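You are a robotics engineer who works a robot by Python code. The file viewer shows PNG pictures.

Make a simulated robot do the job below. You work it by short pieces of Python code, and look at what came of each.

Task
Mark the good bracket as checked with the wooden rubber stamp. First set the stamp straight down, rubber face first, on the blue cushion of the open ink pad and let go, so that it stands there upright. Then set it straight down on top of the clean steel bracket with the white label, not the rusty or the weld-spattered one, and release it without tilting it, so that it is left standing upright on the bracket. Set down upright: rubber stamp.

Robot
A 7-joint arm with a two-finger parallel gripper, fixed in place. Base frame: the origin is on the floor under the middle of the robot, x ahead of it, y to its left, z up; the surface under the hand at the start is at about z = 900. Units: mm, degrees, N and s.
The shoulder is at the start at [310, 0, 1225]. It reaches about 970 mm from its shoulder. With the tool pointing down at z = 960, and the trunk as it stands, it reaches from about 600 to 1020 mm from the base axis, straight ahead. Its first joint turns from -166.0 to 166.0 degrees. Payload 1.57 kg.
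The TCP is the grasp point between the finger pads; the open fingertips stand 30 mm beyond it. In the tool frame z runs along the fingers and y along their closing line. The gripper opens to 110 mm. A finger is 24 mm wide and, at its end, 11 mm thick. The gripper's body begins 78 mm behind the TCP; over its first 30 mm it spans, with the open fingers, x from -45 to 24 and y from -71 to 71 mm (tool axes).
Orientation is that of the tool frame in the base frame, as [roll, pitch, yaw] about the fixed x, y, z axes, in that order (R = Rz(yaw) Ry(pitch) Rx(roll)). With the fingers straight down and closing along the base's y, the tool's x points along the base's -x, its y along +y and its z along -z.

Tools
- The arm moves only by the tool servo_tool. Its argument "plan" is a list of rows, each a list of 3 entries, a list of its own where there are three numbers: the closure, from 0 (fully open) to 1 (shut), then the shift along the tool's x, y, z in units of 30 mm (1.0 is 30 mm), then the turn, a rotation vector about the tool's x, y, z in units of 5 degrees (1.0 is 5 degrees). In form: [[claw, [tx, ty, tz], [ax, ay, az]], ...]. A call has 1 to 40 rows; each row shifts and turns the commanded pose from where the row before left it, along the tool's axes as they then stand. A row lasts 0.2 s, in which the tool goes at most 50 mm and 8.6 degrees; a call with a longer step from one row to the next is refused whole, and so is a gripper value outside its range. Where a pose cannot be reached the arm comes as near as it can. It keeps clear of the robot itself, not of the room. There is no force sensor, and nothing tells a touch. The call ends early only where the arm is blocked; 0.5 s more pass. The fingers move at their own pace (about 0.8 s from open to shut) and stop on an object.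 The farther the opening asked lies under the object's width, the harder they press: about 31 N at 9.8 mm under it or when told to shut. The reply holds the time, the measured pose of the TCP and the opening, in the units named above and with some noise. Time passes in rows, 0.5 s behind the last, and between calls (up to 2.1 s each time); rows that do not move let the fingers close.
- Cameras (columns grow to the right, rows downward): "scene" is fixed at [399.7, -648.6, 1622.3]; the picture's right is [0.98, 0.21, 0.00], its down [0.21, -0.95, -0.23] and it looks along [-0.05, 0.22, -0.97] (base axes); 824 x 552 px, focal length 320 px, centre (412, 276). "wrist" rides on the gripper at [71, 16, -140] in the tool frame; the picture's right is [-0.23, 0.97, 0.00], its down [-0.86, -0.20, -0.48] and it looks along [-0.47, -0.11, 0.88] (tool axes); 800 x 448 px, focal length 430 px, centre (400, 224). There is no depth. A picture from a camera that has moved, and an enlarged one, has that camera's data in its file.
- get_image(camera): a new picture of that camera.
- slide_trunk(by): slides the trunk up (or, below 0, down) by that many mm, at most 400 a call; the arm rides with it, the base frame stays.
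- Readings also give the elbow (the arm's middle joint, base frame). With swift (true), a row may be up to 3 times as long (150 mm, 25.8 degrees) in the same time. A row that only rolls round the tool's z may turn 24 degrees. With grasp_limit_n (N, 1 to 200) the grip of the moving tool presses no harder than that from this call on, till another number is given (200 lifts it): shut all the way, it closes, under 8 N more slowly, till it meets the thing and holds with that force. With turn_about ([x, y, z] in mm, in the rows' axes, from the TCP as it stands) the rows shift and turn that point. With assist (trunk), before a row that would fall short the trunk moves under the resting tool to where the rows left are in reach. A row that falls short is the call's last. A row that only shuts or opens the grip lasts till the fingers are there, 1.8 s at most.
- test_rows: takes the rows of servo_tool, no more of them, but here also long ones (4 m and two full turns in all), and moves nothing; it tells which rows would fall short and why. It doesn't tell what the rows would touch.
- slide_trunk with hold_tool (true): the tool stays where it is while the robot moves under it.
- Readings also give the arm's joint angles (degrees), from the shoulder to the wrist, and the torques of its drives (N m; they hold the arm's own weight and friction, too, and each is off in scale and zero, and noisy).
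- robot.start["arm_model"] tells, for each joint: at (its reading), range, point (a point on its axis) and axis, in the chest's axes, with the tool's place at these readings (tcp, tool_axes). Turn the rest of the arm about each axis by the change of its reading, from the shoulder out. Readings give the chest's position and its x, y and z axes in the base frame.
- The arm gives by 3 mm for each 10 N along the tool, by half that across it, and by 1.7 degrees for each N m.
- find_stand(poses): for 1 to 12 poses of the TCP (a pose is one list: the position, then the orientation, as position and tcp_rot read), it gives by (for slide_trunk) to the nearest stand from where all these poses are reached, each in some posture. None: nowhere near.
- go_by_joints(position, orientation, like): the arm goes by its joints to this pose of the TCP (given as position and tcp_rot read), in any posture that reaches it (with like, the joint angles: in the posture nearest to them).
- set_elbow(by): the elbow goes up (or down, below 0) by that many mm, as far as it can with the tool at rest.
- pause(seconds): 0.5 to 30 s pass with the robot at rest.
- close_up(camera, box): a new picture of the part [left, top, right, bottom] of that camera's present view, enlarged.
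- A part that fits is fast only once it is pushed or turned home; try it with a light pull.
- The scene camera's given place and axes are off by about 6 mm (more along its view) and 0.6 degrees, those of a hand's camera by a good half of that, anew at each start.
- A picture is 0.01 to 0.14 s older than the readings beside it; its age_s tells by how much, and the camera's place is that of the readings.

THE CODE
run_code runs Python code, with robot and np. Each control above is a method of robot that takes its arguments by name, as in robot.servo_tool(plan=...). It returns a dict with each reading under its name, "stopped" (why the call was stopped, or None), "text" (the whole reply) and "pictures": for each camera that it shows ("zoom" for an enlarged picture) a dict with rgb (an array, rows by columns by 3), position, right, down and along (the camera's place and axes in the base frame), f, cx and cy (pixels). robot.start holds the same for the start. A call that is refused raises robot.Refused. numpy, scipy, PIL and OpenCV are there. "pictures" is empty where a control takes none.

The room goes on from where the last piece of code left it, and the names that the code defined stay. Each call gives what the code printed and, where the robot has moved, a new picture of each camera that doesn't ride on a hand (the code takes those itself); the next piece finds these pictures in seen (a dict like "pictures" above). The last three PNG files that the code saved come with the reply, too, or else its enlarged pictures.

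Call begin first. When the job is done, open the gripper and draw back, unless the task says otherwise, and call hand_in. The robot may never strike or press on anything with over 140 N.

Request:
begin()

```text
The code runs in /workdir/runs/start0.
time: 0.0
position: [188.4, -465.1, 1206.7]
tcp_rot: [180.0, 0.0, 179.9]
grip_width: 110.0
joint angles: [55.5, 110.2, 74.1, 98.0, 67.2, 101.9, 21.3]
joint torques: [0.15, 18.76, -10.24, -3.73, 0.15, -0.12, -0.19]
elbow: [483.2, -312.0, 1367.2]
trunk travel left (down, up): [-400.0, 210.0]
chest position: [310.2, -1.0, 1223.5]
chest axes: [[1.0, 0.0004, -0.0003], [-0.0004, 1.0, 0.0008], [0.0003, -0.0008, 1.0]]
at 0 s; pictures: scene
```

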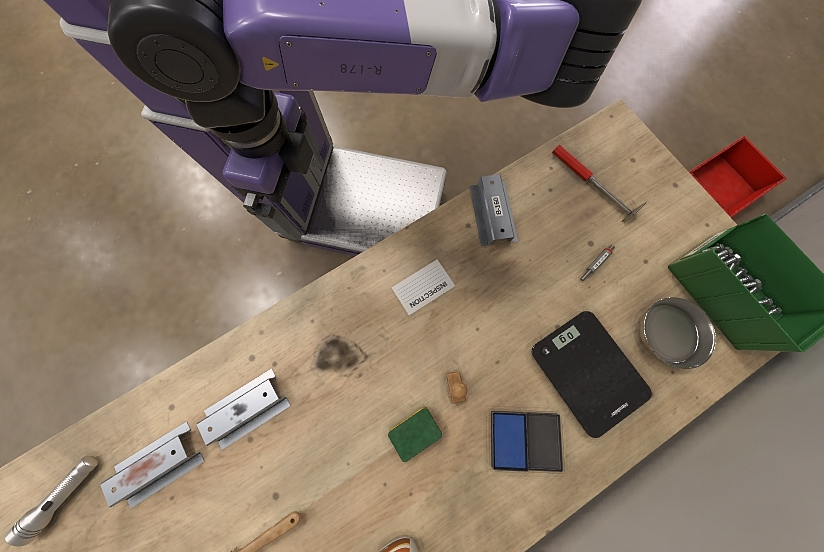

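```python
from PIL import Image
print(robot.start.keys())
print({k:v for k,v in robot.start.items() if k not in('pictures',)})
def save(p,name):
    Image.fromarray(np.asarray(p['rgb']).astype(np.uint8)).save(name)
r=robot.close_up(camera='scene',box=[420,345,580,485]); z1=r['pictures']['zoom']; save(z1,'a.png'); print({k:v for k,v in z1.items() if k!='rgb'}, z1['rgb'].shape)
r=robot.close_up(camera='scene',box=[440,160,560,260]); z2=r['pictures']['zoom']; save(z2,'b.png'); print({k:v for k,v in z2.items() if k!='rgb'}, z2['rgb'].shape)
r=robot.get_image(camera='wrist'); w0=r['pictures']['wrist']; save(w0,'c.png'); print({k:v for k,v in w0.items() if k!='rgb'})
```

```text
dict_keys(['stopped', 'text', 'time', 'position', 'tcp_rot', 'grip_width', 'joint angles', 'joint torques', 'elbow', 'trunk travel left (down, up)', 'chest position', 'chest axes', 'pictures', 'arm_model'])
{'stopped': None, 'text': 'time: 0.0\nposition: [188.4, -465.1, 1206.7]\ntcp_rot: [180.0, 0.0, 179.9]\ngrip_width: 110.0\njoint angles: [55.5, 110.2, 74.1, 98.0, 67.2, 101.9, 21.3]\njoint torques: [0.15, 18.76, -10.24, -3.73, 0.15, -0.12, -0.19]\nelbow: [483.2, -312.0, 1367.2]\ntrunk travel left (down, up): [-400.0, 210.0]\nchest position: [310.2, -1.0, 1223.5]\nchest axes: [[1.0, 0.0004, -0.0003], [-0.0004, 1.0, 0.0008], [0.0003, -0.0008, 1.0]]', 'time': 0.0, 'position': [188.4, -465.1, 1206.7], 'tcp_rot': [180.0, 0.0, 179.9], 'grip_width': 110.0, 'joint angles': [55.5, 110.2, 74.1, 98.0, 67.2, 101.9, 21.3], 'joint torques': [0.15, 18.76, -10.24, -3.73, 0.15, -0.12, -0.19], 'elbow': [483.2, -312.0, 1367.2], 'trunk travel left (down, up)': [-400.0, 210.0], 'chest position': [310.2, -1.0, 1223.5], 'chest axes': [[1.0, 0.0004, -0.0003], [-0.0004, 1.0, 0.0008], [0.0003, -0.0008, 1.0]], 'arm_model': {'at':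 [55.51, 110.25, 74.1, 97.96, 67.25, 101.9, 21.27], 'range': [[-164.0, 164.0], [-84.0, 124.0], [-147.0, 147.0], [2.0, 147.0], [-164.0, 164.0], [-115.0, 115.0], [-172.0, 172.0]], 'point': [[-0.4, 1.1, 100.9], [-0.4, 1.0, 0.9], [60.4, -87.5, 40.6], [170.2, -311.7, 143.0], [87.0, -381.7, 179.8], [-122.8, -463.3, 227.4], [-122.9, -463.4, 157.4]], 'axis': [[0.0003, -0.0008, -1.0], [-0.8242, -0.5663, 0.0002], [0.5312, -0.773, 0.3468], [-0.0371, -0.4302, -0.902], [-0.9118, -0.3547, 0.2067], [0.3627, -0.9319, 0.0008], [-0.0002, -0.0009, -1.0]], 'slides': [False, False, False, False, False, False, False], 'tcp': [-122.9, -463.5, -15.6], 'tool_axes': [[-1.0, 0.0, 0.0002], [0.0, 1.0, -0.0009], [-0.0002, -0.0009, -1.0]]}}
{'position': array([ 399.7, -648.6, 1622.3]), 'right': array([0.9766, 0.215 , 0.    ]), 'down': array([ 0.2093, -0.9504, -0.2302]), 'along': array([-0.0495,  0.2248, -0.9731]), 'f': 1262.7, 'cx': 65.0, 'cy': -272.1, 'age_s': 0.06} (552, 824, 3)
{'position': array([ 399.7, -648.6, 1622.3]), 'right': array([0.9766, 0.215 , 0.    ]), 'down': array([ 0.2093, -0.9504, -0.2302]), 'along': array([-0.0495,  0.2248, -0.9731]), 'f': 1767.8, 'cx': -73.8, 'cy': 640.3, 'age_s': 0.06} (552, 824, 3)
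{'position': array([ 116.7, -448.6, 1345.2]), 'right': array([ 2.265e-01,  9.740e-01, -4.000e-04]), 'down': array([ 0.8553, -0.1987,  0.4786]), 'along': array([ 0.4661, -0.1086, -0.878 ]), 'f': 430.2, 'cx': 400.0, 'cy': 224.0, 'age_s': 0.039}
at 0 s; pictures: a.png, b.png, c.png
```

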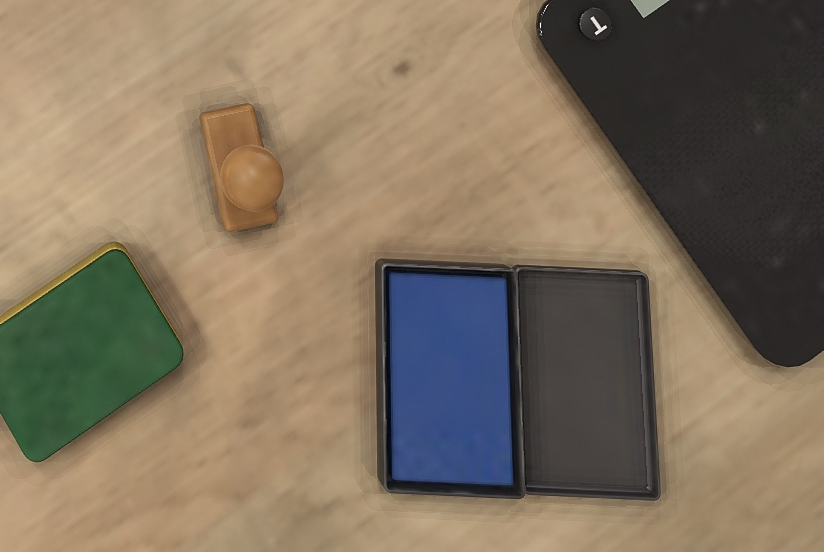

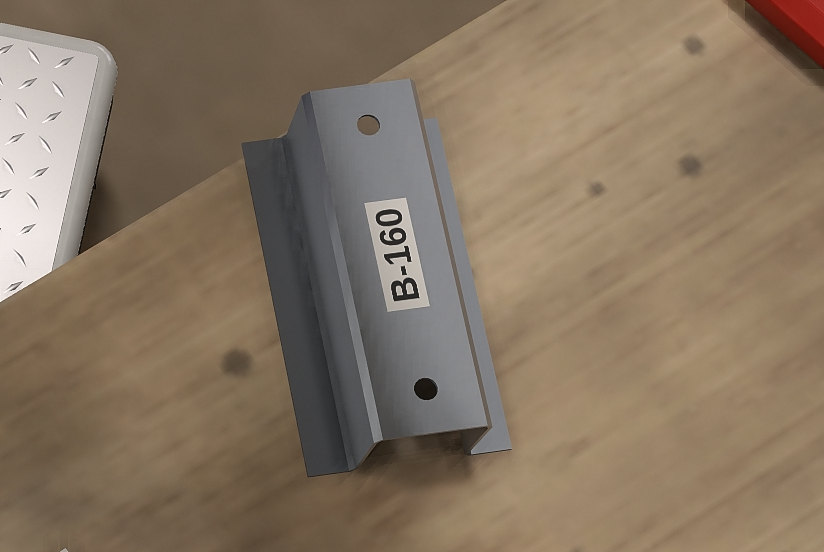

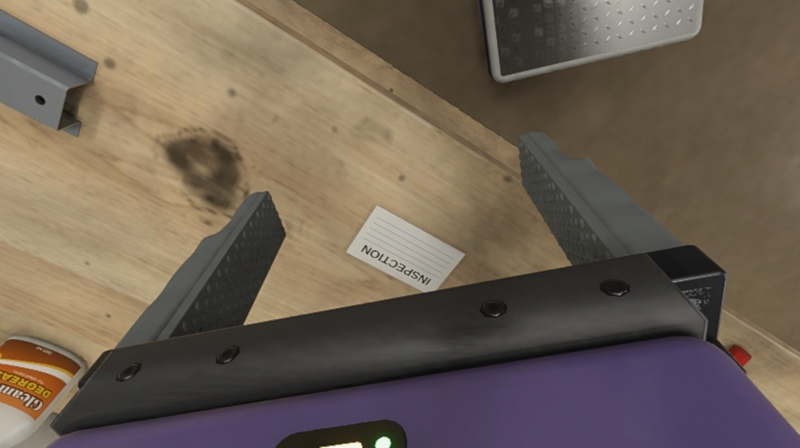

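```python
from scipy.spatial.transform import Rotation as Rot
def ray(p,u,v):
    d=np.array(p['along'])+np.array(p['right'])*(u-p['cx'])/p['f']+np.array(p['down'])*(v-p['cy'])/p['f']
    return np.array(p['position'],float), d/np.linalg.norm(d)
def onz(p,u,v,z):
    o,d=ray(p,u,v); return o+d*(z-o[2])/d[2]
def proj(p,X):
    d=np.array(X,float)-p['position']; a=d@p['along']
    return np.array([p['cx']+p['f']*(d@p['right'])/a, p['cy']+p['f']*(d@p['down'])/a])
def tri(obs):
    A=np.zeros((3,3));b=np.zeros(3)
    for p,u,v in obs:
        o,d=ray(p,u,v);M=np.eye(3)-np.outer(d,d);A+=M;b+=M@o
    X=np.linalg.solve(A,b)
    return X,[np.round(proj(p,X)-[u,v],1) for p,u,v in obs]
np.set_printoptions(precision=1,suppress=True)
s0=robot.start['pictures']['scene']
print('stamp base',[onz(z1,*q,915) for q in [(201,113),(251,103),(278,222),(226,232)]])
print('knob',onz(z1,252,177,960))
print('pad',[onz(z1,*q,912) for q in [(390,272),(508,276),(513,486),(394,482)]])
print('bracket top',[onz(z2,*q,935) for q in [(311,92),(411,80),(487,427),(382,440)]])
print('bracket foot',[onz(z2,*q,900) for q in [(243,143),(308,476),(511,449)]])
# card corners
print(tri([(s0,392,288),(w0,378,206)]))
print(tri([(s0,437,259),(w0,465,254)]))
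print(tri([(s0,409,315),(w0,347,252)]))
```

```text
stamp base [array([ 480.7, -677. ,  915. ]), array([ 506. , -666.2,  915. ]), array([ 530.9, -722.3,  915. ]), array([ 505. , -733.1,  915. ])]
knob [ 506.2 -699.7  960. ]
pad [array([ 593.2, -734.3,  912. ]), array([ 653.9, -722.9,  912. ]), array([ 669.8, -820.9,  912. ]), array([ 610.7, -832. ,  912. ])]
bracket top [array([ 474.5, -216.9,  935. ]), array([ 515.7, -201.9,  935. ]), array([ 570.6, -352.2,  935. ]), array([ 529.3, -367.1,  935. ])]
bracket foot [array([ 452.7, -226.6,  900. ]), array([ 507.4, -375.7,  900. ]), array([ 590.8, -344.8,  900. ])]
(array([ 323.7, -521.2,  903.1]), [array([-0.5,  0.5]), array([1.4, 0.4])])
(array([ 410.3, -433.2,  904.7]), [array([-0.7,  1. ]), array([2.3, 0.7])])
(array([ 375. , -573.1,  903.9]), [array([-0.5,  0.5]), array([1.3, 0.4])])
at 0 s; pictures: none, as the robot has not moved
```

```python
def Rof(az,t,flip=False):
    a,t=np.radians(az),np.radians(t)
    z=np.array([np.sin(t)*np.cos(a),np.sin(t)*np.sin(a),-np.cos(t)])
    x=np.array([np.cos(t)*np.cos(a),np.cos(t)*np.sin(a),np.sin(t)])
    if flip:x=-x
    return np.column_stack([x,np.cross(z,x),z])
def rpy(R): return [float(v) for v in Rot.from_matrix(R).as_euler('xyz',degrees=True)]
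def Rm(e): return Rot.from_euler('xyz',e,degrees=True).as_matrix()
def P6(p,R): return [float(v) for v in p]+rpy(R)
def fs(poses):
    try:
        r=robot.find_stand(poses=poses); return r['text']
    except robot.Refused as e: return 'REF '+str(e)
for t in [30,35,40,45,55]:
    for fl in [False,True]:
        print(t,fl,'stamp',fs([P6([505,-700,955],Rof(-67,t,fl))]),'| pad',fs([P6([632,-778,965],Rof(-78,t,fl)),P6([632,-778,1030],Rof(-78,t,fl))]),
          '| br',fs([P6([522,-285,990],Rof(-70,t,fl))]),'| br180',fs([P6([522,-285,990],Rof(110,t,fl))]))
```

```text
30 False stamp by: 0.0 | pad by: None | br by: -200.0 | br180 by: 0.0
30 True stamp by: 0.0 | pad by: None | br by: -200.0 | br180 by: 0.0
35 False stamp by: 0.0 | pad by: None | br by: 200.0 | br180 by: 0.0
35 True stamp by: 0.0 | pad by: None | br by: 200.0 | br180 by: 0.0
40 False stamp by: 0.0 | pad by: None | br by: 200.0 | br180 by: 0.0
40 True stamp by: 0.0 | pad by: None | br by: 200.0 | br180 by: 0.0
45 False stamp by: 0.0 | pad by: 0.0 | br by: 200.0 | br180 by: 0.0
45 True stamp by: 0.0 | pad by: 0.0 | br by: 200.0 | br180 by: 0.0
55 False stamp by: 0.0 | pad by: -100.0 | br by: 200.0 | br180 by: 0.0
55 True stamp by: 0.0 | pad by: -100.0 | br by: 200.0 | br180 by: 0.0
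at 0 s; pictures: scene
```

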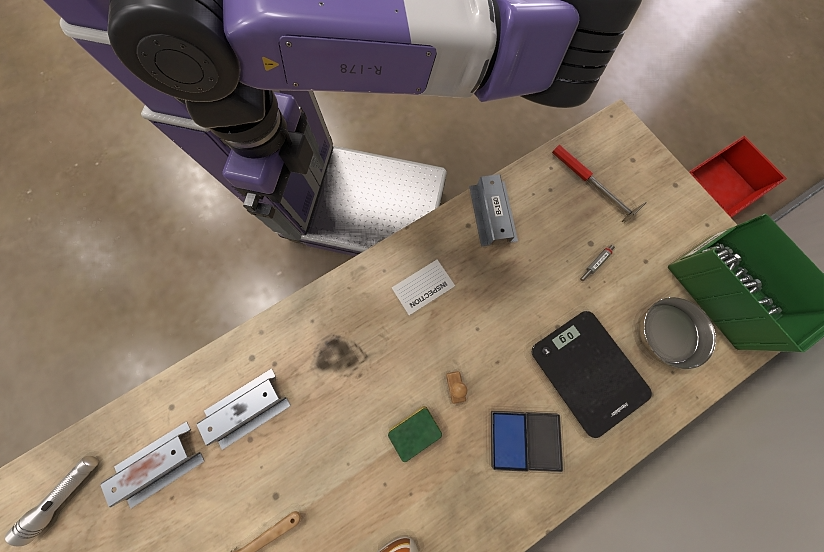

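```python
from scipy.optimize import least_squares
am=robot.start['arm_model']
AT=np.array(am['at']);RNG=np.array(am['range']);PT=np.array(am['point']);AX=np.array(am['axis']);AX/=np.linalg.norm(AX,axis=1)[:,None]
TA=np.array(am['tool_axes']).T
CH=np.array(robot.start['chest position'])
def fk(q,dz=0,full=False):
    R=np.eye(3);t=np.zeros(3);pts=[]
    for i in range(7):
        pts.append(R@PT[i]+t+CH+[0,0,dz])
        Ri=Rot.from_rotvec(AX[i]*np.radians(q[i]-AT[i])).as_matrix()
        t=R@(PT[i]-Ri@PT[i])+t;R=R@Ri
    p=R@np.array(am['tcp'])+t+CH+[0,0,dz]
    return (p,R@TA,np.array(pts)) if full else (p,R@TA)
def ik(p,R,q0,dz=0,w=0.02):
    q0=np.clip(np.array(q0,float),RNG[:,0]+1.01,RNG[:,1]-1.01)
    def f(q):
        a,b=fk(q,dz);return np.r_[a-p,200*Rot.from_matrix(b@R.T).as_rotvec(),w*(q-q0)]
    s=least_squares(f,q0,bounds=(RNG[:,0]+1,RNG[:,1]-1))
    return s.x,np.linalg.norm(s.fun[:6])
q=AT.copy()
for name,p,R,dz in [('look',[440,-560,1060],Rof(-67,45,True),0),('stamp',[505,-700,955],Rof(-67,45,True),0),('pad',[632,-778,965],Rof(-75,45,True),0),('padup',[632,-778,1010],Rof(-75,45,True),0),('mid',[550,-550,1050],Rof(-70,45,True),100),('br',[522,-285,990],Rof(-70,45,True),200)]:
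    q,e=ik(np.array(p),R,q,dz);print(name,q,round(e,1),fk(q,dz,True)[2][[3,5]].ravel())
q=AT.copy()
for name,p,R,dz in [('look',[440,-560,1060],Rof(-67,45),0),('stamp',[505,-700,955],Rof(-67,45),0),('pad',[632,-778,965],Rof(-75,45),0),('padup',[632,-778,1010],Rof(-75,45),0),('mid',[550,-550,1050],Rof(-70,45),100),('br',[522,-285,990],Rof(-70,45),200)]:
    q,e=ik(np.array(p),R,q,dz);print(name,q,round(e,1),fk(q,dz,True)[2][[3,5]].ravel())
r=robot.close_up(camera='scene',box=[180,110,360,250]);save(r['pictures']['zoom'],'a.png')
r=robot.close_up(camera='scene',box=[80,350,320,520]);save(r['pictures']['zoom'],'b.png')
```

```text
look [ 27.4 113.4 105.3 124.  127.5  64.7  79.1] 0.0 [ 607.3 -195.3 1367.3  372.9 -401.8 1231.8]
stamp [ 39.   98.3 115.3  89.6 131.7  50.2  93.3] 0.0 [ 583.3 -266.  1263.7  437.9 -541.8 1126.8]
pad [ 41.2  88.5 104.5  53.4 105.3  36.3 147.6] 0.0 [ 572.6 -278.6 1204.9  587.5 -611.9 1136.7]
padup [ 40.3  92.1 102.7  55.3 102.8  39.6 148.7] 0.0 [ 577.  -275.  1230.   587.5 -612.  1181.7]
mid [ 10.2  81.3 100.4 117.3 144.5  64.7 109.4] 0.0 [ 673.5 -103.4 1260.2  491.3 -388.5 1221.8]
br [-76.8  38.4 142.  138.5 163.   60.7 171. ] 1.1 [ 381.6  202.5 1106.7  464.7 -123.1 1162. ]
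look [ 27.8  68.7  73.8 124.  144.8 100.4 -65.2] 0.0 [ 610.9 -199.7 1095.8  373.  -401.8 1231.8]
stamp [ 35.4  66.   77.6  89.6 150.6  73.7 -54.6] 0.0 [ 575.2 -234.2 1076.7  438.  -541.8 1126.8]
pad [ 42.1  72.3  69.   53.4 130.8  52.4 -20.1] 0.0 [ 558.9 -273.  1121.9  587.6 -612.  1136.8]
padup [ 41.7  75.6  67.8  55.3 129.2  56.3 -20.4] 0.0 [ 565.3 -274.3 1143.5  587.6 -612.  1181.8]
mid [  9.8  55.3  81.2 117.3 151.4  80.3 -44.9] 0.0 [ 616.   -91.2 1112.2  491.3 -388.5 1221.8]
br [-79.   37.4 143.1 138.6 163.   61.3  -7.2] 0.2 [ 371.7  199.1 1102.5  463.5 -123.4 1161.8]
at 0 s; pictures: a.png, b.png
```

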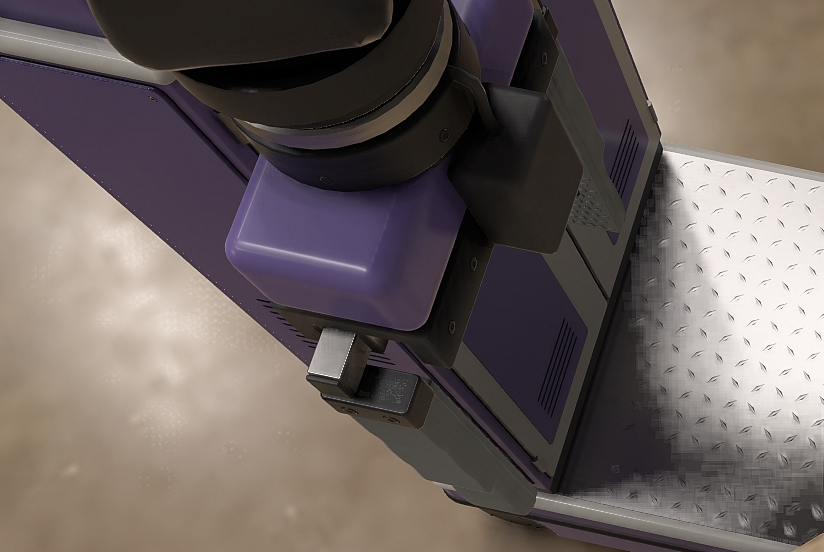

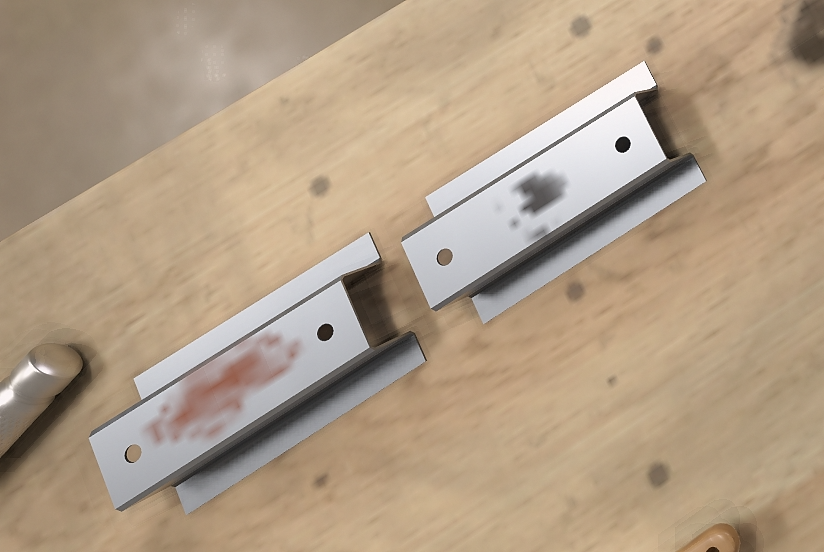

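```python
MID=RNG.mean(1);HALF=(RNG[:,1]-RNG[:,0])/2
def ikm(p,R,q0,dz=0):
    q0=np.clip(np.array(q0,float),RNG[:,0]+1.01,RNG[:,1]-1.01)
    def f(q):
        a,b=fk(q,dz);m=np.minimum(q-RNG[:,0],RNG[:,1]-q)
        return np.r_[a-p,200*Rot.from_matrix(b@R.T).as_rotvec(),0.05*np.maximum(0,40-m)]
    s=least_squares(f,q0,bounds=(RNG[:,0]+1,RNG[:,1]-1),max_nfev=60)
    return s.x,np.linalg.norm(s.fun[:6])
rng=np.random.default_rng(0)
def search(p,R,dz,n=10):
    out=[]
    for i in range(n):
        q,e=ikm(np.array(p,float),R,MID+HALF*rng.uniform(-.7,.7,7),dz)
        if e<1.5 and not any(np.abs(q-o).max()<25 for o in out): out.append(q)
    for q in out: print('   ',q,'margin',round(np.minimum(q-RNG[:,0],RNG[:,1]-q).min()),'elbow',fk(q,dz,True)[2][3])
import time;t0=time.time()
for az,dz in [(-70,200),(-90,200),(110,0),(110,150)]:
    print(az,dz);search([522,-285,990],Rof(az,45),dz)
print('pad');search([632,-778,965],Rof(-78,45),0)
print(time.time()-t0)
```

```text
-70 200
    [ 32.  -25.5   4.6 138.6 157.5  75.2  32.8] margin 6 elbow [ 198.    66.1 1063.6]
    [   4.9  -28.5   22.2  138.6  -21.9  -80.4 -134.1] margin 8 elbow [ 158.3   -1.8 1072.1]
-90 200
    [ -89.4  -74.7   43.6  133.5 -159.   109.5  147.4] margin 5 elbow [ 332.3 -361.3 1297.8]
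    [ 98.9 -33.4 -47.2 133.5 135.9  66.8  26. ] margin 13 elbow [ 366.6  181.5 1091.4]
    [-67.5  43.  129.4 133.5 137.1  57.1  14.5] margin 13 elbow [ 429.9  213.  1128.9]
    [140.1 -69.6 -46.1 133.5 -22.  -35.  149.1] margin 13 elbow [ 594.8  202.5 1266.6]
    [ -85.2   31.   134.4  133.5  -44.   -69.3 -151.3] margin 13 elbow [ 351.6  170.8 1083.6]
    [   3.9  -19.1   18.5  133.5  -35.7  -95.6 -120.5] margin 13 elbow [ 218.1   -6.2 1052.1]
110 0
    [  16.5  101.7  111.8   99.1 -127.6 -102.2  -38.6] margin 13 elbow [ 660.8 -140.7 1288.5]
    [ -74.9  -78.3   91.8   99.1  121.4 -111.    73.1] margin 4 elbow [ 249.  -370.9 1148.2]
    [ 16.1 100.7 110.6  99.1  53.2 103.2 140.6] margin 12 elbow [ 662.8 -138.5 1282.1]
    [ -74.9  -78.3   91.8   99.1  -58.6  111.  -106.9] margin 4 elbow [ 248.8 -370.9 1148.2]
110 150
    [-161.7  -83.   -64.3   89.9 -110.7 -100.   -37.4] margin 1 elbow [ 656.9 -150.5 1311.8]
    [  20.9   87.9  121.7   90.  -116.   -94.3  -35. ] margin 21 elbow [ 653.8 -166.1 1340.6]
    [  98.6   84.4 -117.3   89.9  123.4  -87.2   53.4] margin 28 elbow [ 286.8 -378.9 1319.9]
    [ -76.6  -71.6   77.    90.   110.1 -100.7   60.2] margin 12 elbow [ 262.9 -358.4 1246.3]
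    [ 20.   86.4 119.7  90.   65.7  96.1 144.2] margin 19 elbow [ 655.4 -160.7 1331.6]
pad
    [ 40.   80.   86.1  52.6 115.1  44.  -21.1] margin 44 elbow [ 573.7 -271.  1160.9]
    [  89.4   85.9  -99.    52.5 -125.2   50.1   58. ] margin 38 elbow [ 351.3 -379.8 1191.6]
    [ 40.1  79.6  85.2  52.6 -64.2 -44.4 159.1] margin 13 elbow [ 573.2 -270.9 1158.9]
    [  87.5   71.5  -66.2   52.5   31.4  -61.4 -136.4] margin 36 elbow [ 360.8 -364.8 1117.9]
4.7231526374816895
at 0 s; pictures: none, as the robot has not moved
```

```python
S=dict(robot.start); CLAW=[0.0]
def upd(r):
    for k in ['position','tcp_rot','grip_width','joint angles','joint torques','elbow','chest position','time']:
        if k in r:S[k]=r[k]
    return r
def show(r=None):
    print('pos',S['position'],'rot',S['tcp_rot'],'w',S['grip_width'],'q',S['joint angles'],'elbow',S['elbow'],'chest',S['chest position'][2],'tq',S['joint torques'],'stopped',r and r['stopped'])
def cur(): return np.array(S['position'],float),Rm(S['tcp_rot'])
def rows(p0,R0,p1,R1,step=20,astep=5,claw=None,ease=True):
    claw=CLAW[0] if claw is None else claw
    p1=np.array(p1,float);rv=Rot.from_matrix(R0.T@R1).as_rotvec()
    n=max(1,int(np.ceil(max(np.linalg.norm(p1-p0)/step,np.degrees(np.linalg.norm(rv))/astep))))
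    w=np.ones(n)
    if ease and n>=3: w=np.r_[0.35,0.7,np.ones(max(n-2,1)),0.7,0.35]
    s=np.r_[0,np.cumsum(w)/w.sum()];out=[]
    for a,b in zip(s[:-1],s[1:]):
        Ra=R0@Rot.from_rotvec(rv*a).as_matrix()
        out.append([float(claw),[float(v) for v in Ra.T@(p1-p0)*(b-a)/30],[float(v) for v in np.degrees(rv)*(b-a)/5]])
    return out
def move(p1,R1=None,step=20,astep=5,test=False,**kw):
    p0,R0=cur();R1=R0 if R1 is None else R1
    pl=rows(p0,R0,p1,R1,step,astep)
    assert len(pl)<=40,len(pl)
    if test: print(robot.test_rows(plan=pl)['text']);return
    r=upd(robot.servo_tool(plan=pl,**kw));show(r)
    p,R=cur();print('  err',p-p1,np.degrees(Rot.from_matrix(R@R1.T).as_rotvec()))
    return r
def wrist(name='w.png'):
    p=robot.get_image(camera='wrist')['pictures']['wrist'];save(p,name);return p
def zoom(cam,box,name):
    p=robot.close_up(camera=cam,box=[float(b) for b in box])['pictures']['zoom'];save(p,name);return p
move([430,-560,1080],Rof(-67,55),test=True)
```

```text
every row is in reach
at 0 s; pictures: scene
```

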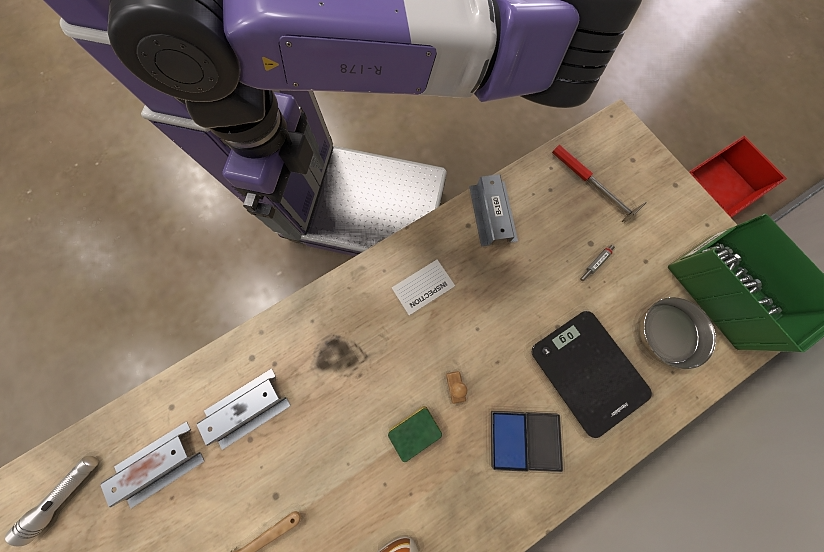

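```python
move([430,-560,1080],Rof(-67,55))
w1=wrist('a.png')
```

```text
pos [429.8, -558.9, 1080.7] rot [-179.9, -54.9, -67.0] w 110.0 q [25.2, 87.0, 88.8, 129.5, 146.4, 89.8, -86.3] elbow [638.5, -196.8, 1205.8] chest 1223.9 tq [0.52, 18.46, -10.57, -0.45, 1.31, -0.11, -0.22] stopped None
  err [-0.2  1.1  0.7] [ 0.1 -0.   0.1]
at 6 s; pictures: scene, a.png
```

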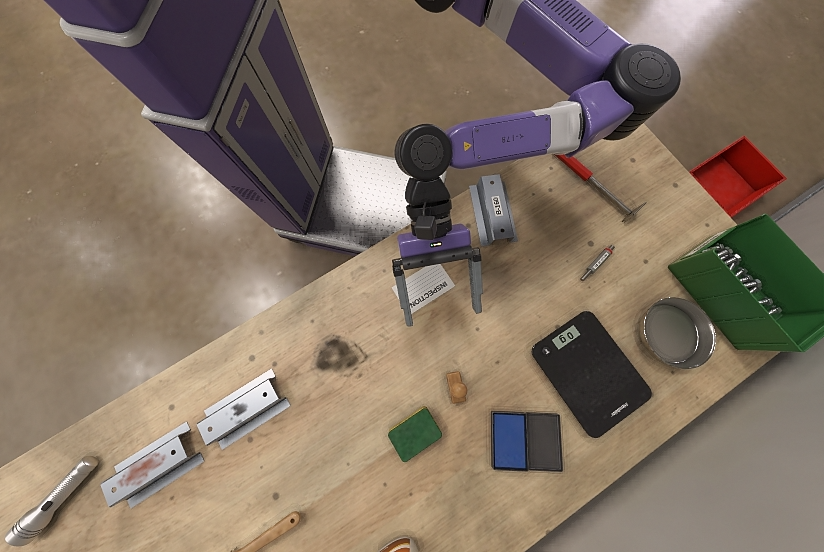

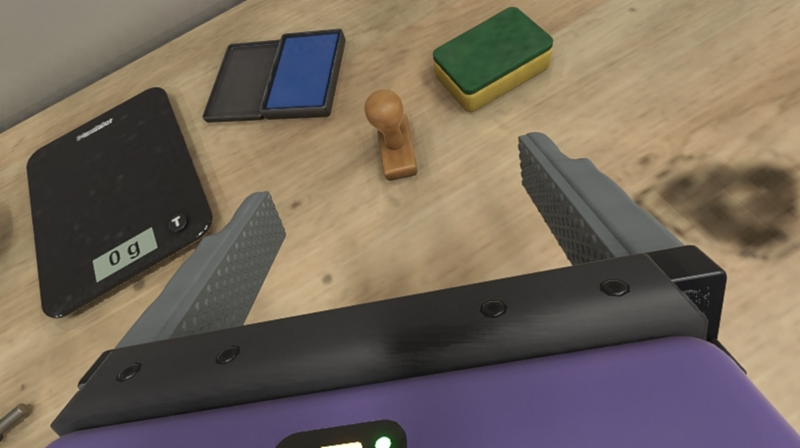

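```python
w1s=zoom('wrist',[320,80,480,190],'a.png')
w1p=zoom('wrist',[190,20,370,130],'b.png')
move([455,-590,1010],Rof(-67,65))
w2=wrist('c.png')
```

```text
pos [454.3, -588.3, 1009.4] rot [-179.9, -65.2, -66.7] w 110.0 q [35.6, 108.4, 124.0, 124.2, 163.6, 73.8, -124.9] elbow [589.7, -236.9, 1325.1] chest 1222.7 tq [-0.37, 19.63, -9.11, -1.31, 1.13, 0.49, -0.17] stopped None
  err [-0.7  1.7 -0.6] [-0.2 -0.1  0.4]
at 8 s; pictures: scene, a.png, b.png, c.png
```

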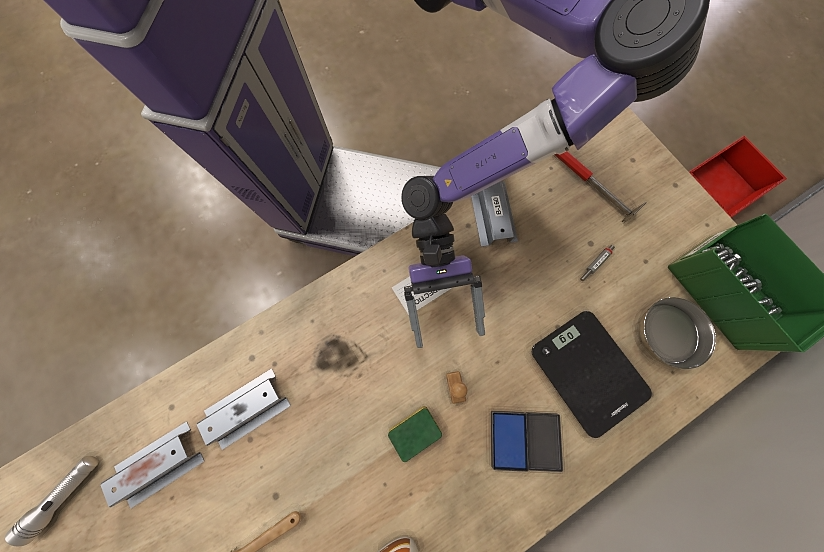

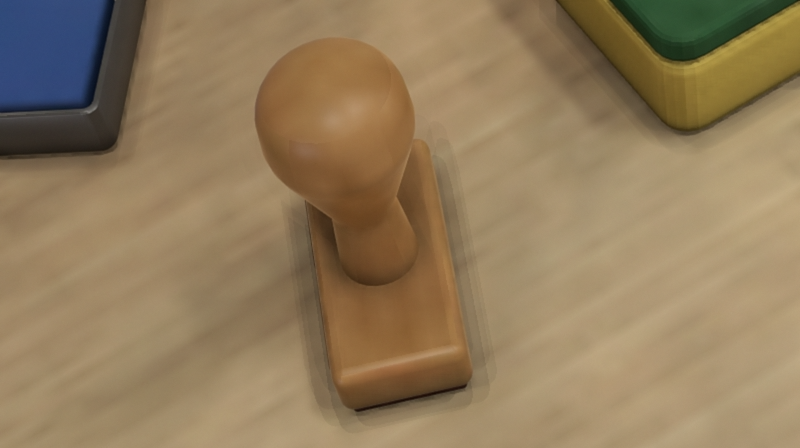

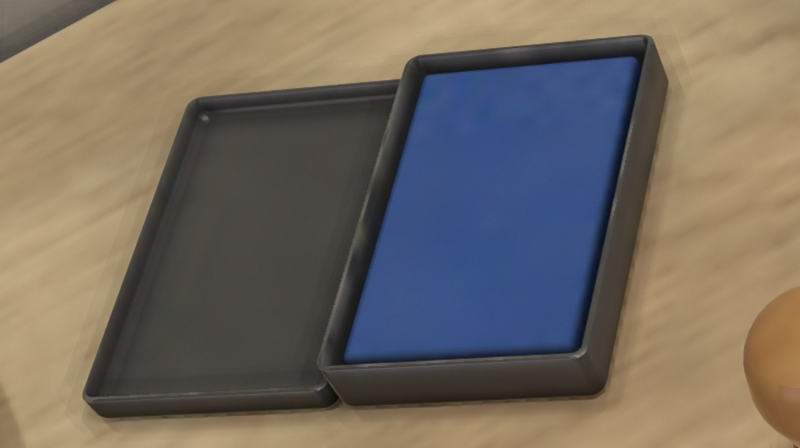

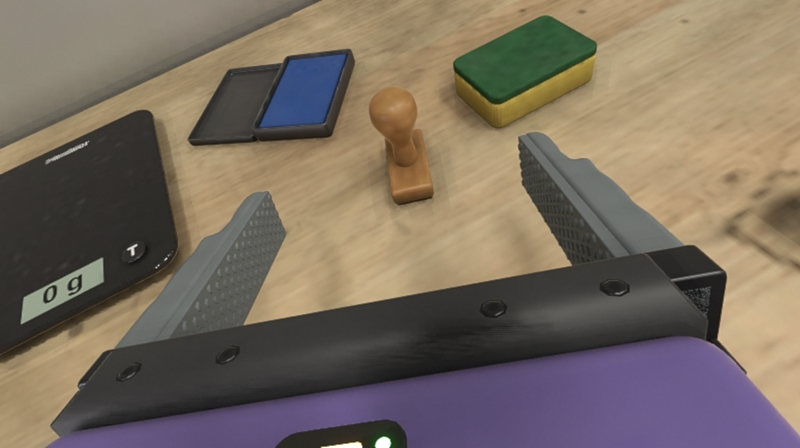

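```python
w2s=zoom('wrist',[320,80,480,210],'a.png')
w2p=zoom('wrist',[180,35,380,155],'b.png')
move([470,-650,1060],Rof(-60,45))
move([420,-690,1030],Rof(-20,50))
w3=wrist('c.png')
```

```text
pos [469.4, -652.6, 1061.1] rot [-179.9, -44.8, -60.1] w 110.0 q [36.2, 108.5, 105.7, 103.1, 122.8, 65.6, -92.7] elbow [582.6, -245.0, 1335.1] chest 1222.6 tq [0.53, 20.56, -10.82, -2.61, 1.17, -0.04, -0.23] stopped None
  err [-0.6 -2.6  1.1] [ 0.2  0.  -0. ]
pos [419.2, -689.9, 1029.3] rot [179.9, -49.9, -20.2] w 110.0 q [64.7, 99.5, 110.8, 71.9, 119.3, 95.5, -116.9] elbow [441.3, -354.4, 1270.1] chest 1221.3 tq [-0.39, 24.66, -9.33, -3.31, 0.96, 0.29, -0.18] stopped None
  err [-0.8  0.1 -0.7] [-0.   0.1 -0.3]
at 13 s; pictures: scene, a.png, b.png, c.png
```

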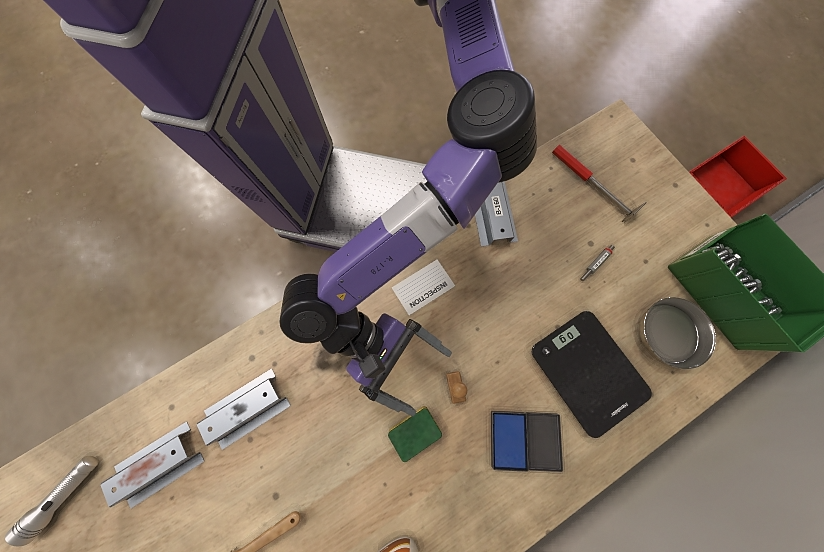

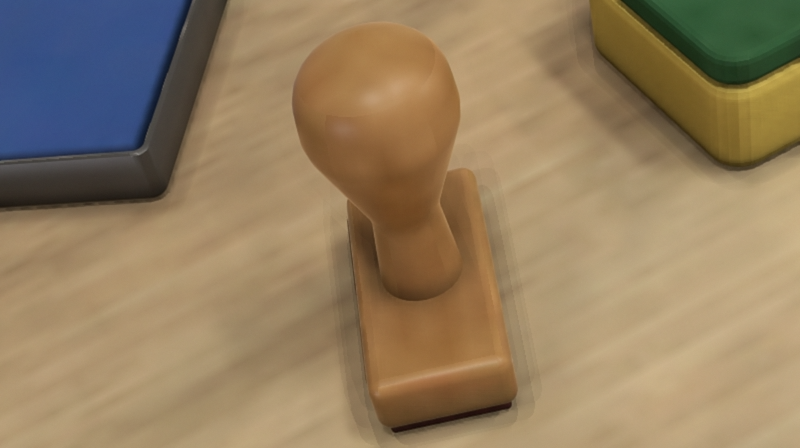

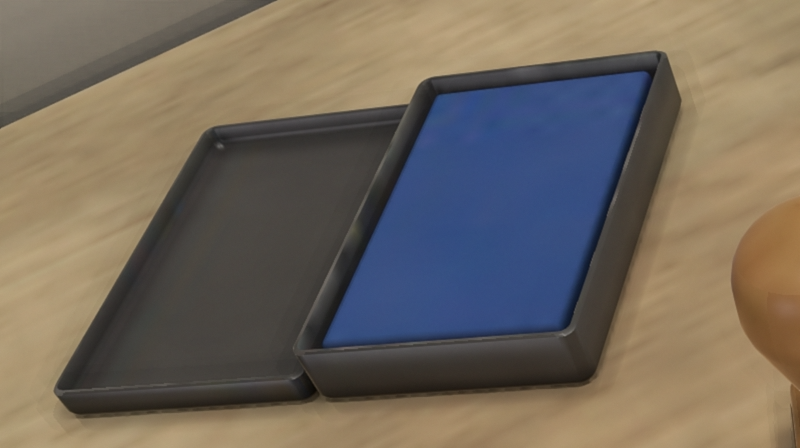

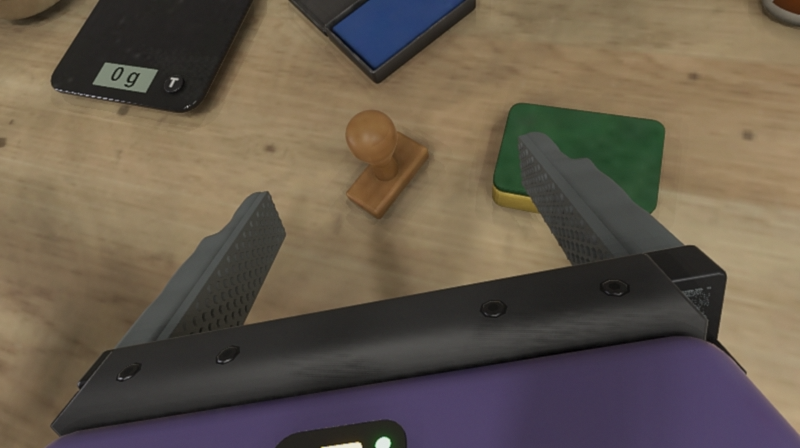

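```python
w3s=zoom('wrist',[300,100,480,225],'a.png')
move([500,-670,1070],Rof(-60,45))
move([590,-700,1040],Rof(-100,45))
w4=wrist('c.png')
```

```text
pos [500.9, -668.4, 1071.8] rot [179.7, -45.3, -59.9] w 110.0 q [34.7, 107.5, 104.9, 98.6, 122.1, 63.1, -87.5] elbow [591.2, -236.4, 1330.8] chest 1224.3 tq [0.66, 20.79, -11.2, -3.41, 1.07, -0.18, -0.21] stopped None
  err [0.9 1.6 1.8] [-0.4  0.  -0.1]
pos [590.4, -698.8, 1036.8] rot [179.9, -44.6, -99.6] w 110.0 q [24.8, 96.1, 100.4, 76.3, 81.8, 36.7, -0.4] elbow [637.8, -192.1, 1257.6] chest 1223.6 tq [-0.11, 24.75, -11.48, -2.49, 0.11, -0.98, -0.19] stopped None
  err [ 0.4  1.2 -3.2] [0.4 0.  0.3]
at 18 s; pictures: scene, a.png, c.png
```

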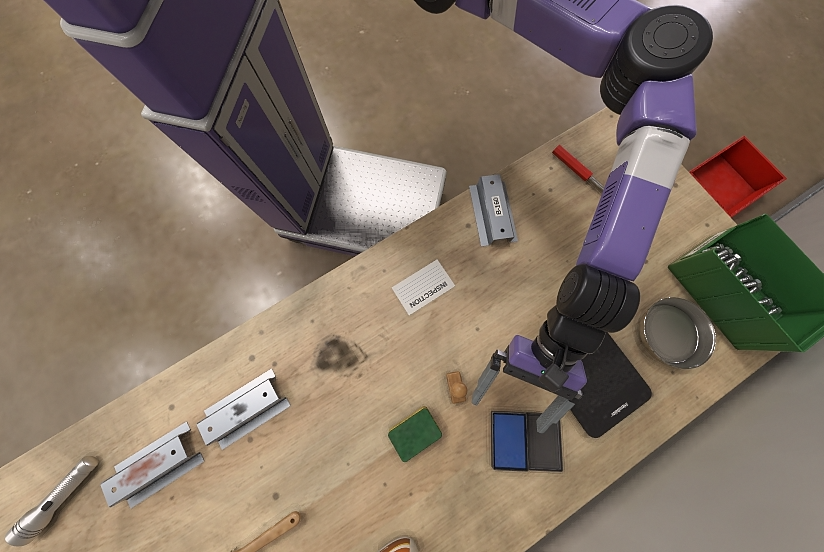

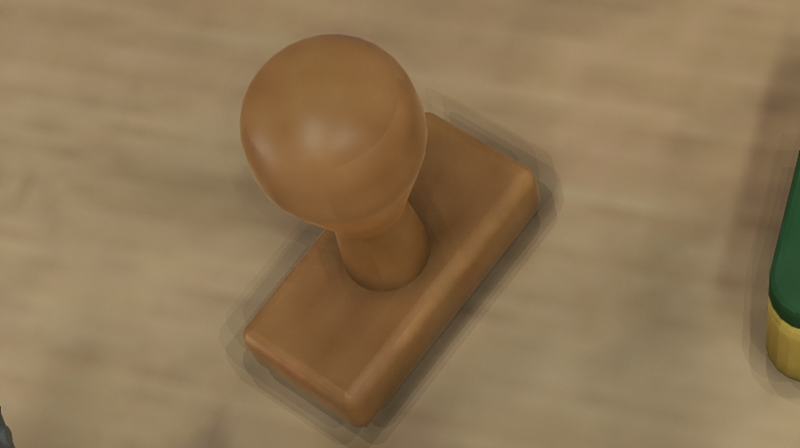

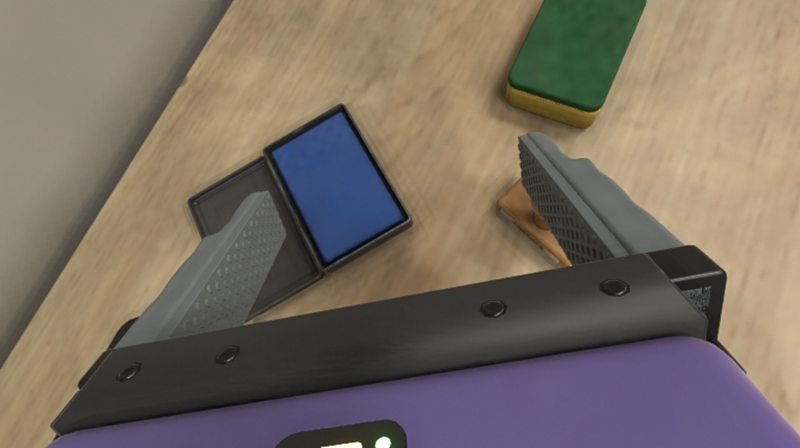

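```python
w4p=zoom('wrist',[230,90,450,285],'a.png')
L=[]
for i in range(8):
    r=robot.get_image(camera='wrist'); L.append(r['pictures']['wrist']['position'])
    if i<2: print(r['text'])
print(np.mean(L,0),np.std(L,0))
move([555,-620,1030],Rof(-115,50))
w5=wrist('b.png')
w5s=zoom('wrist',[300,80,500,240],'c.png')
```

```text
taken
taken
[ 581.9 -649.7 1187.7] [0. 0. 0.]
pos [555.4, -620.7, 1031.6] rot [-179.4, -50.0, -115.6] w 110.0 q [11.8, 89.6, 94.7, 91.9, 76.3, 36.6, 19.3] elbow [676.8, -115.8, 1217.9] chest 1223.6 tq [0.59, 21.23, -12.36, -0.84, -0.15, -1.09, -0.19] stopped None
  err [ 0.4 -0.7  1.6] [-0.2 -0.3 -0.1]
at 20 s; pictures: scene, a.png, b.png, c.png
```

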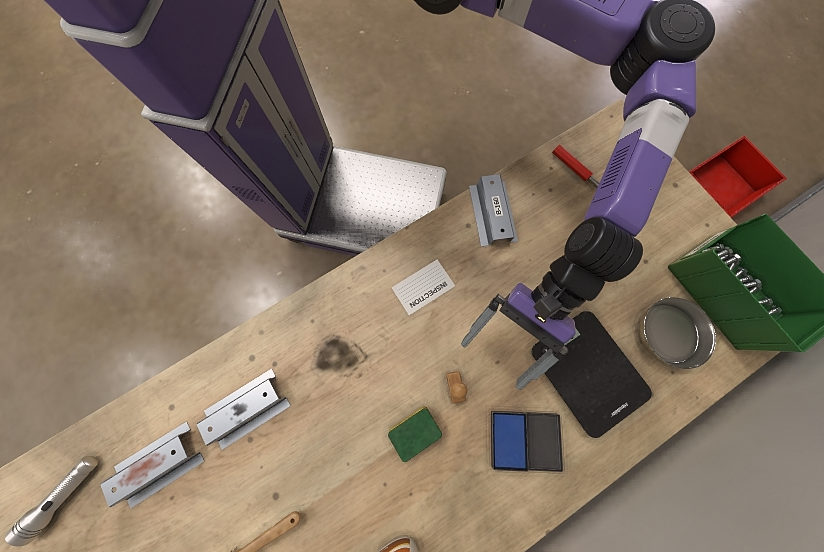

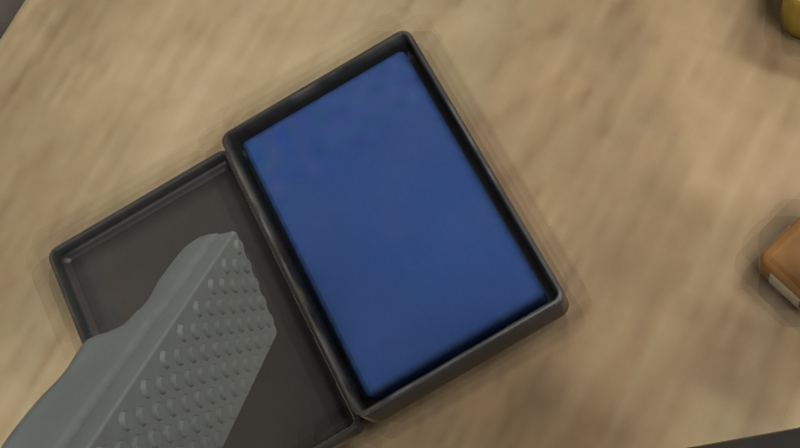

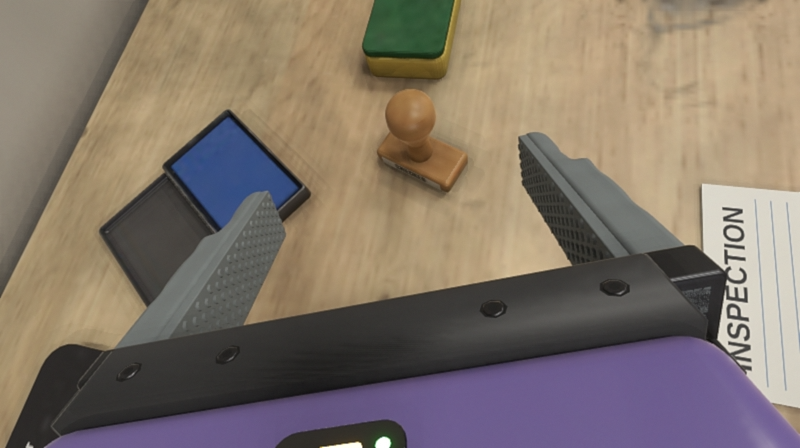

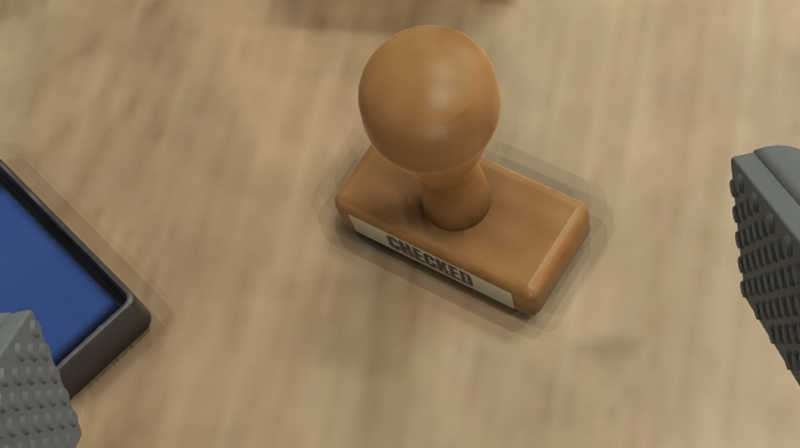

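```python
K,res=tri([(w1s,335,117),(w2s,376,104),(w3s,333,127),(w5s,429,97)]);print('knob',K,res, 'scene',proj(z1,K))
for p,rr in [(w1s,79),(w2s,83),(w3s,93),(w5s,71)]: print('r',rr/p['f']*((K-p['position'])@p['along']))
print('neck foot',tri([(w1s,378,250),(w2s,420,268),(w3s,386,252),(w5s,456,199)]))
print('block top near-right',tri([(w1s,464,349),(w2s,507,362),(w3s,350,402),(w5s,584,205)]))
print('block top near-left',tri([(w1s,338,374),(w2s,375,391),(w3s,247,335),(w5s,530,292)]))
print('block top far-right',tri([(w1s,423,142),(w2s,468,171),(w3s,531,171)]))
print('rubber near-left',onz(w2s,393,433,900),onz(w2s,511,407,900),onz(w1s,357,411,900),onz(w1s,467,386,900))
print('blue far-left',tri([(w1p,426,74),(w2p,436,94),(w4p,243,146)]))
print('blue far-right',tri([(w1p,636,56),(w2p,650,71),(w4p,404,51)]))
for nm,a,b,c in [('fr',(650,37),(664,53),(406,32)),('nr',(585,355),(572,333),(564,298)),('nl',(322,366),(297,351),(364,415)),('fl',(410,58),(425,79),(224,138))]:
    print('rim',nm,tri([(w1p,*a),(w2p,*b),(w4p,*c)]))
print('table knot',tri([(w1,295,204),(w3,270,148)]))
print('card',tri([(w0,347,252),(w5,701,184)]))
```

```text
knob [ 507.  -703.6  958. ] [array([-4.4, -4.5]), array([5.4, 1.3]), array([ 2.4, -7.3]), array([6.8, 5.3])] scene [251.7 185.2]
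r 15.375907466981745
r 15.373801459276963
r 15.536728682638376
r 15.394844796716367
neck foot (array([ 507.1, -703.5,  914.3]), [array([-2.7, -3.1]), array([6.1, 1.9]), array([ 1.6, -9.9]), array([6.5, 4.6])])
block top near-right (array([ 483. , -682.8,  912.4]), [array([-5.2, -3.8]), array([5.1, 0.7]), array([ 3.7, -5.7]), array([6.6, 4.2])])
block top near-left (array([ 507.4, -672.1,  912.6]), [array([-2.2, -0.7]), array([5.7, 0. ]), array([ 1.8, -9. ]), array([5.9, 4. ])])
block top far-right (array([ 506. , -734.5,  912.2]), [array([-4.4, -2.9]), array([5.1, 2.4]), array([-1. ,  0.1])])
rubber near-left [ 507.3 -671.3  900. ] [ 484.8 -681.4  900. ] [ 505.  -670.7  900. ] [ 482.7 -680.5  900. ]
blue far-left (array([ 672.6, -827.2,  906.2]), [array([-6. , -2.2]), array([3.5, 3.4]), array([ 1.6, -1.7])])
blue far-right (array([ 612.2, -837.7,  906.1]), [array([-3.6, -3.1]), array([2.7, 3. ]), array([ 0.9, -0.1])])
rim fr (array([ 609.4, -842.8,  907.9]), [array([-4. , -3.3]), array([3.3, 2.9]), array([0.9, 0.2])])
rim nr (array([ 590.6, -737.7,  908.2]), [array([-5.4, -3.4]), array([3.6, 4.4]), array([ 1.3, -1.1])])
rim nl (array([ 657.9, -725.3,  909.7]), [array([-4.9, -2.2]), array([3.4, 2.7]), array([ 1.2, -0.9])])
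rim fl (array([ 677.7, -831.2,  908.1]), [array([-3.8, -3.1]), array([2.2, 3.3]), array([ 1.3, -0.7])])
table knot (array([ 585.9, -634.4,  897.7]), [array([0.5, 0.4]), array([-0.2, -0.7])])
card (array([ 377.6, -577.5,  897.7]), [array([-0.9,  0.2]), array([1.1, 1.6])])
at 20 s; pictures: none, as the robot has not moved
```

```python
import cv2
def toF(z,w,u,v):  # zoom px -> full px
    return (w['cx']+(u-z['cx'])*w['f']/z['f'], w['cy']+(v-z['cy'])*w['f']/z['f'])
hand=np.zeros((448,800),np.uint8)
cv2.fillPoly(hand,[np.array([(40,448),(70,370),(195,230),(260,180),(295,230),(260,310),(560,255),(510,180),(512,125),(600,150),(730,240),(735,340),(800,420),(800,448)])],1)
def ortho(w,z,x0=200,y0=-900,W=600,H=600,s=1.0):
    gx,gy=np.meshgrid(x0+np.arange(W)*s,y0+np.arange(H)*s)
    D=np.stack([gx,gy,np.full_like(gx,z)],-1)-w['position'];a=D@w['along']
    u=(w['cx']+w['f']*(D@w['right'])/a-0.5).astype(np.float32);v=(w['cy']+w['f']*(D@w['down'])/a-0.5).astype(np.float32)
    im=cv2.remap(np.asarray(w['rgb']).astype(np.uint8),u,v,cv2.INTER_LINEAR)
    m=cv2.remap((1-hand) if w['rgb'].shape[:2]==(448,800) else np.ones(w['rgb'].shape[:2],np.uint8),u,v,cv2.INTER_NEAREST)*(a>0)
    return im,m
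ims=[ortho(w,899.) for w in [w0,w1,w2,w3,w4,w5]]
M=np.vstack([np.hstack([i*m[...,None] for i,m in ims[:3]]),np.hstack([i*m[...,None] for i,m in ims[3:]])]).astype(np.uint8)
Image.fromarray(M).save('a.png')
```

```text
at 20 s; pictures: a.png
```

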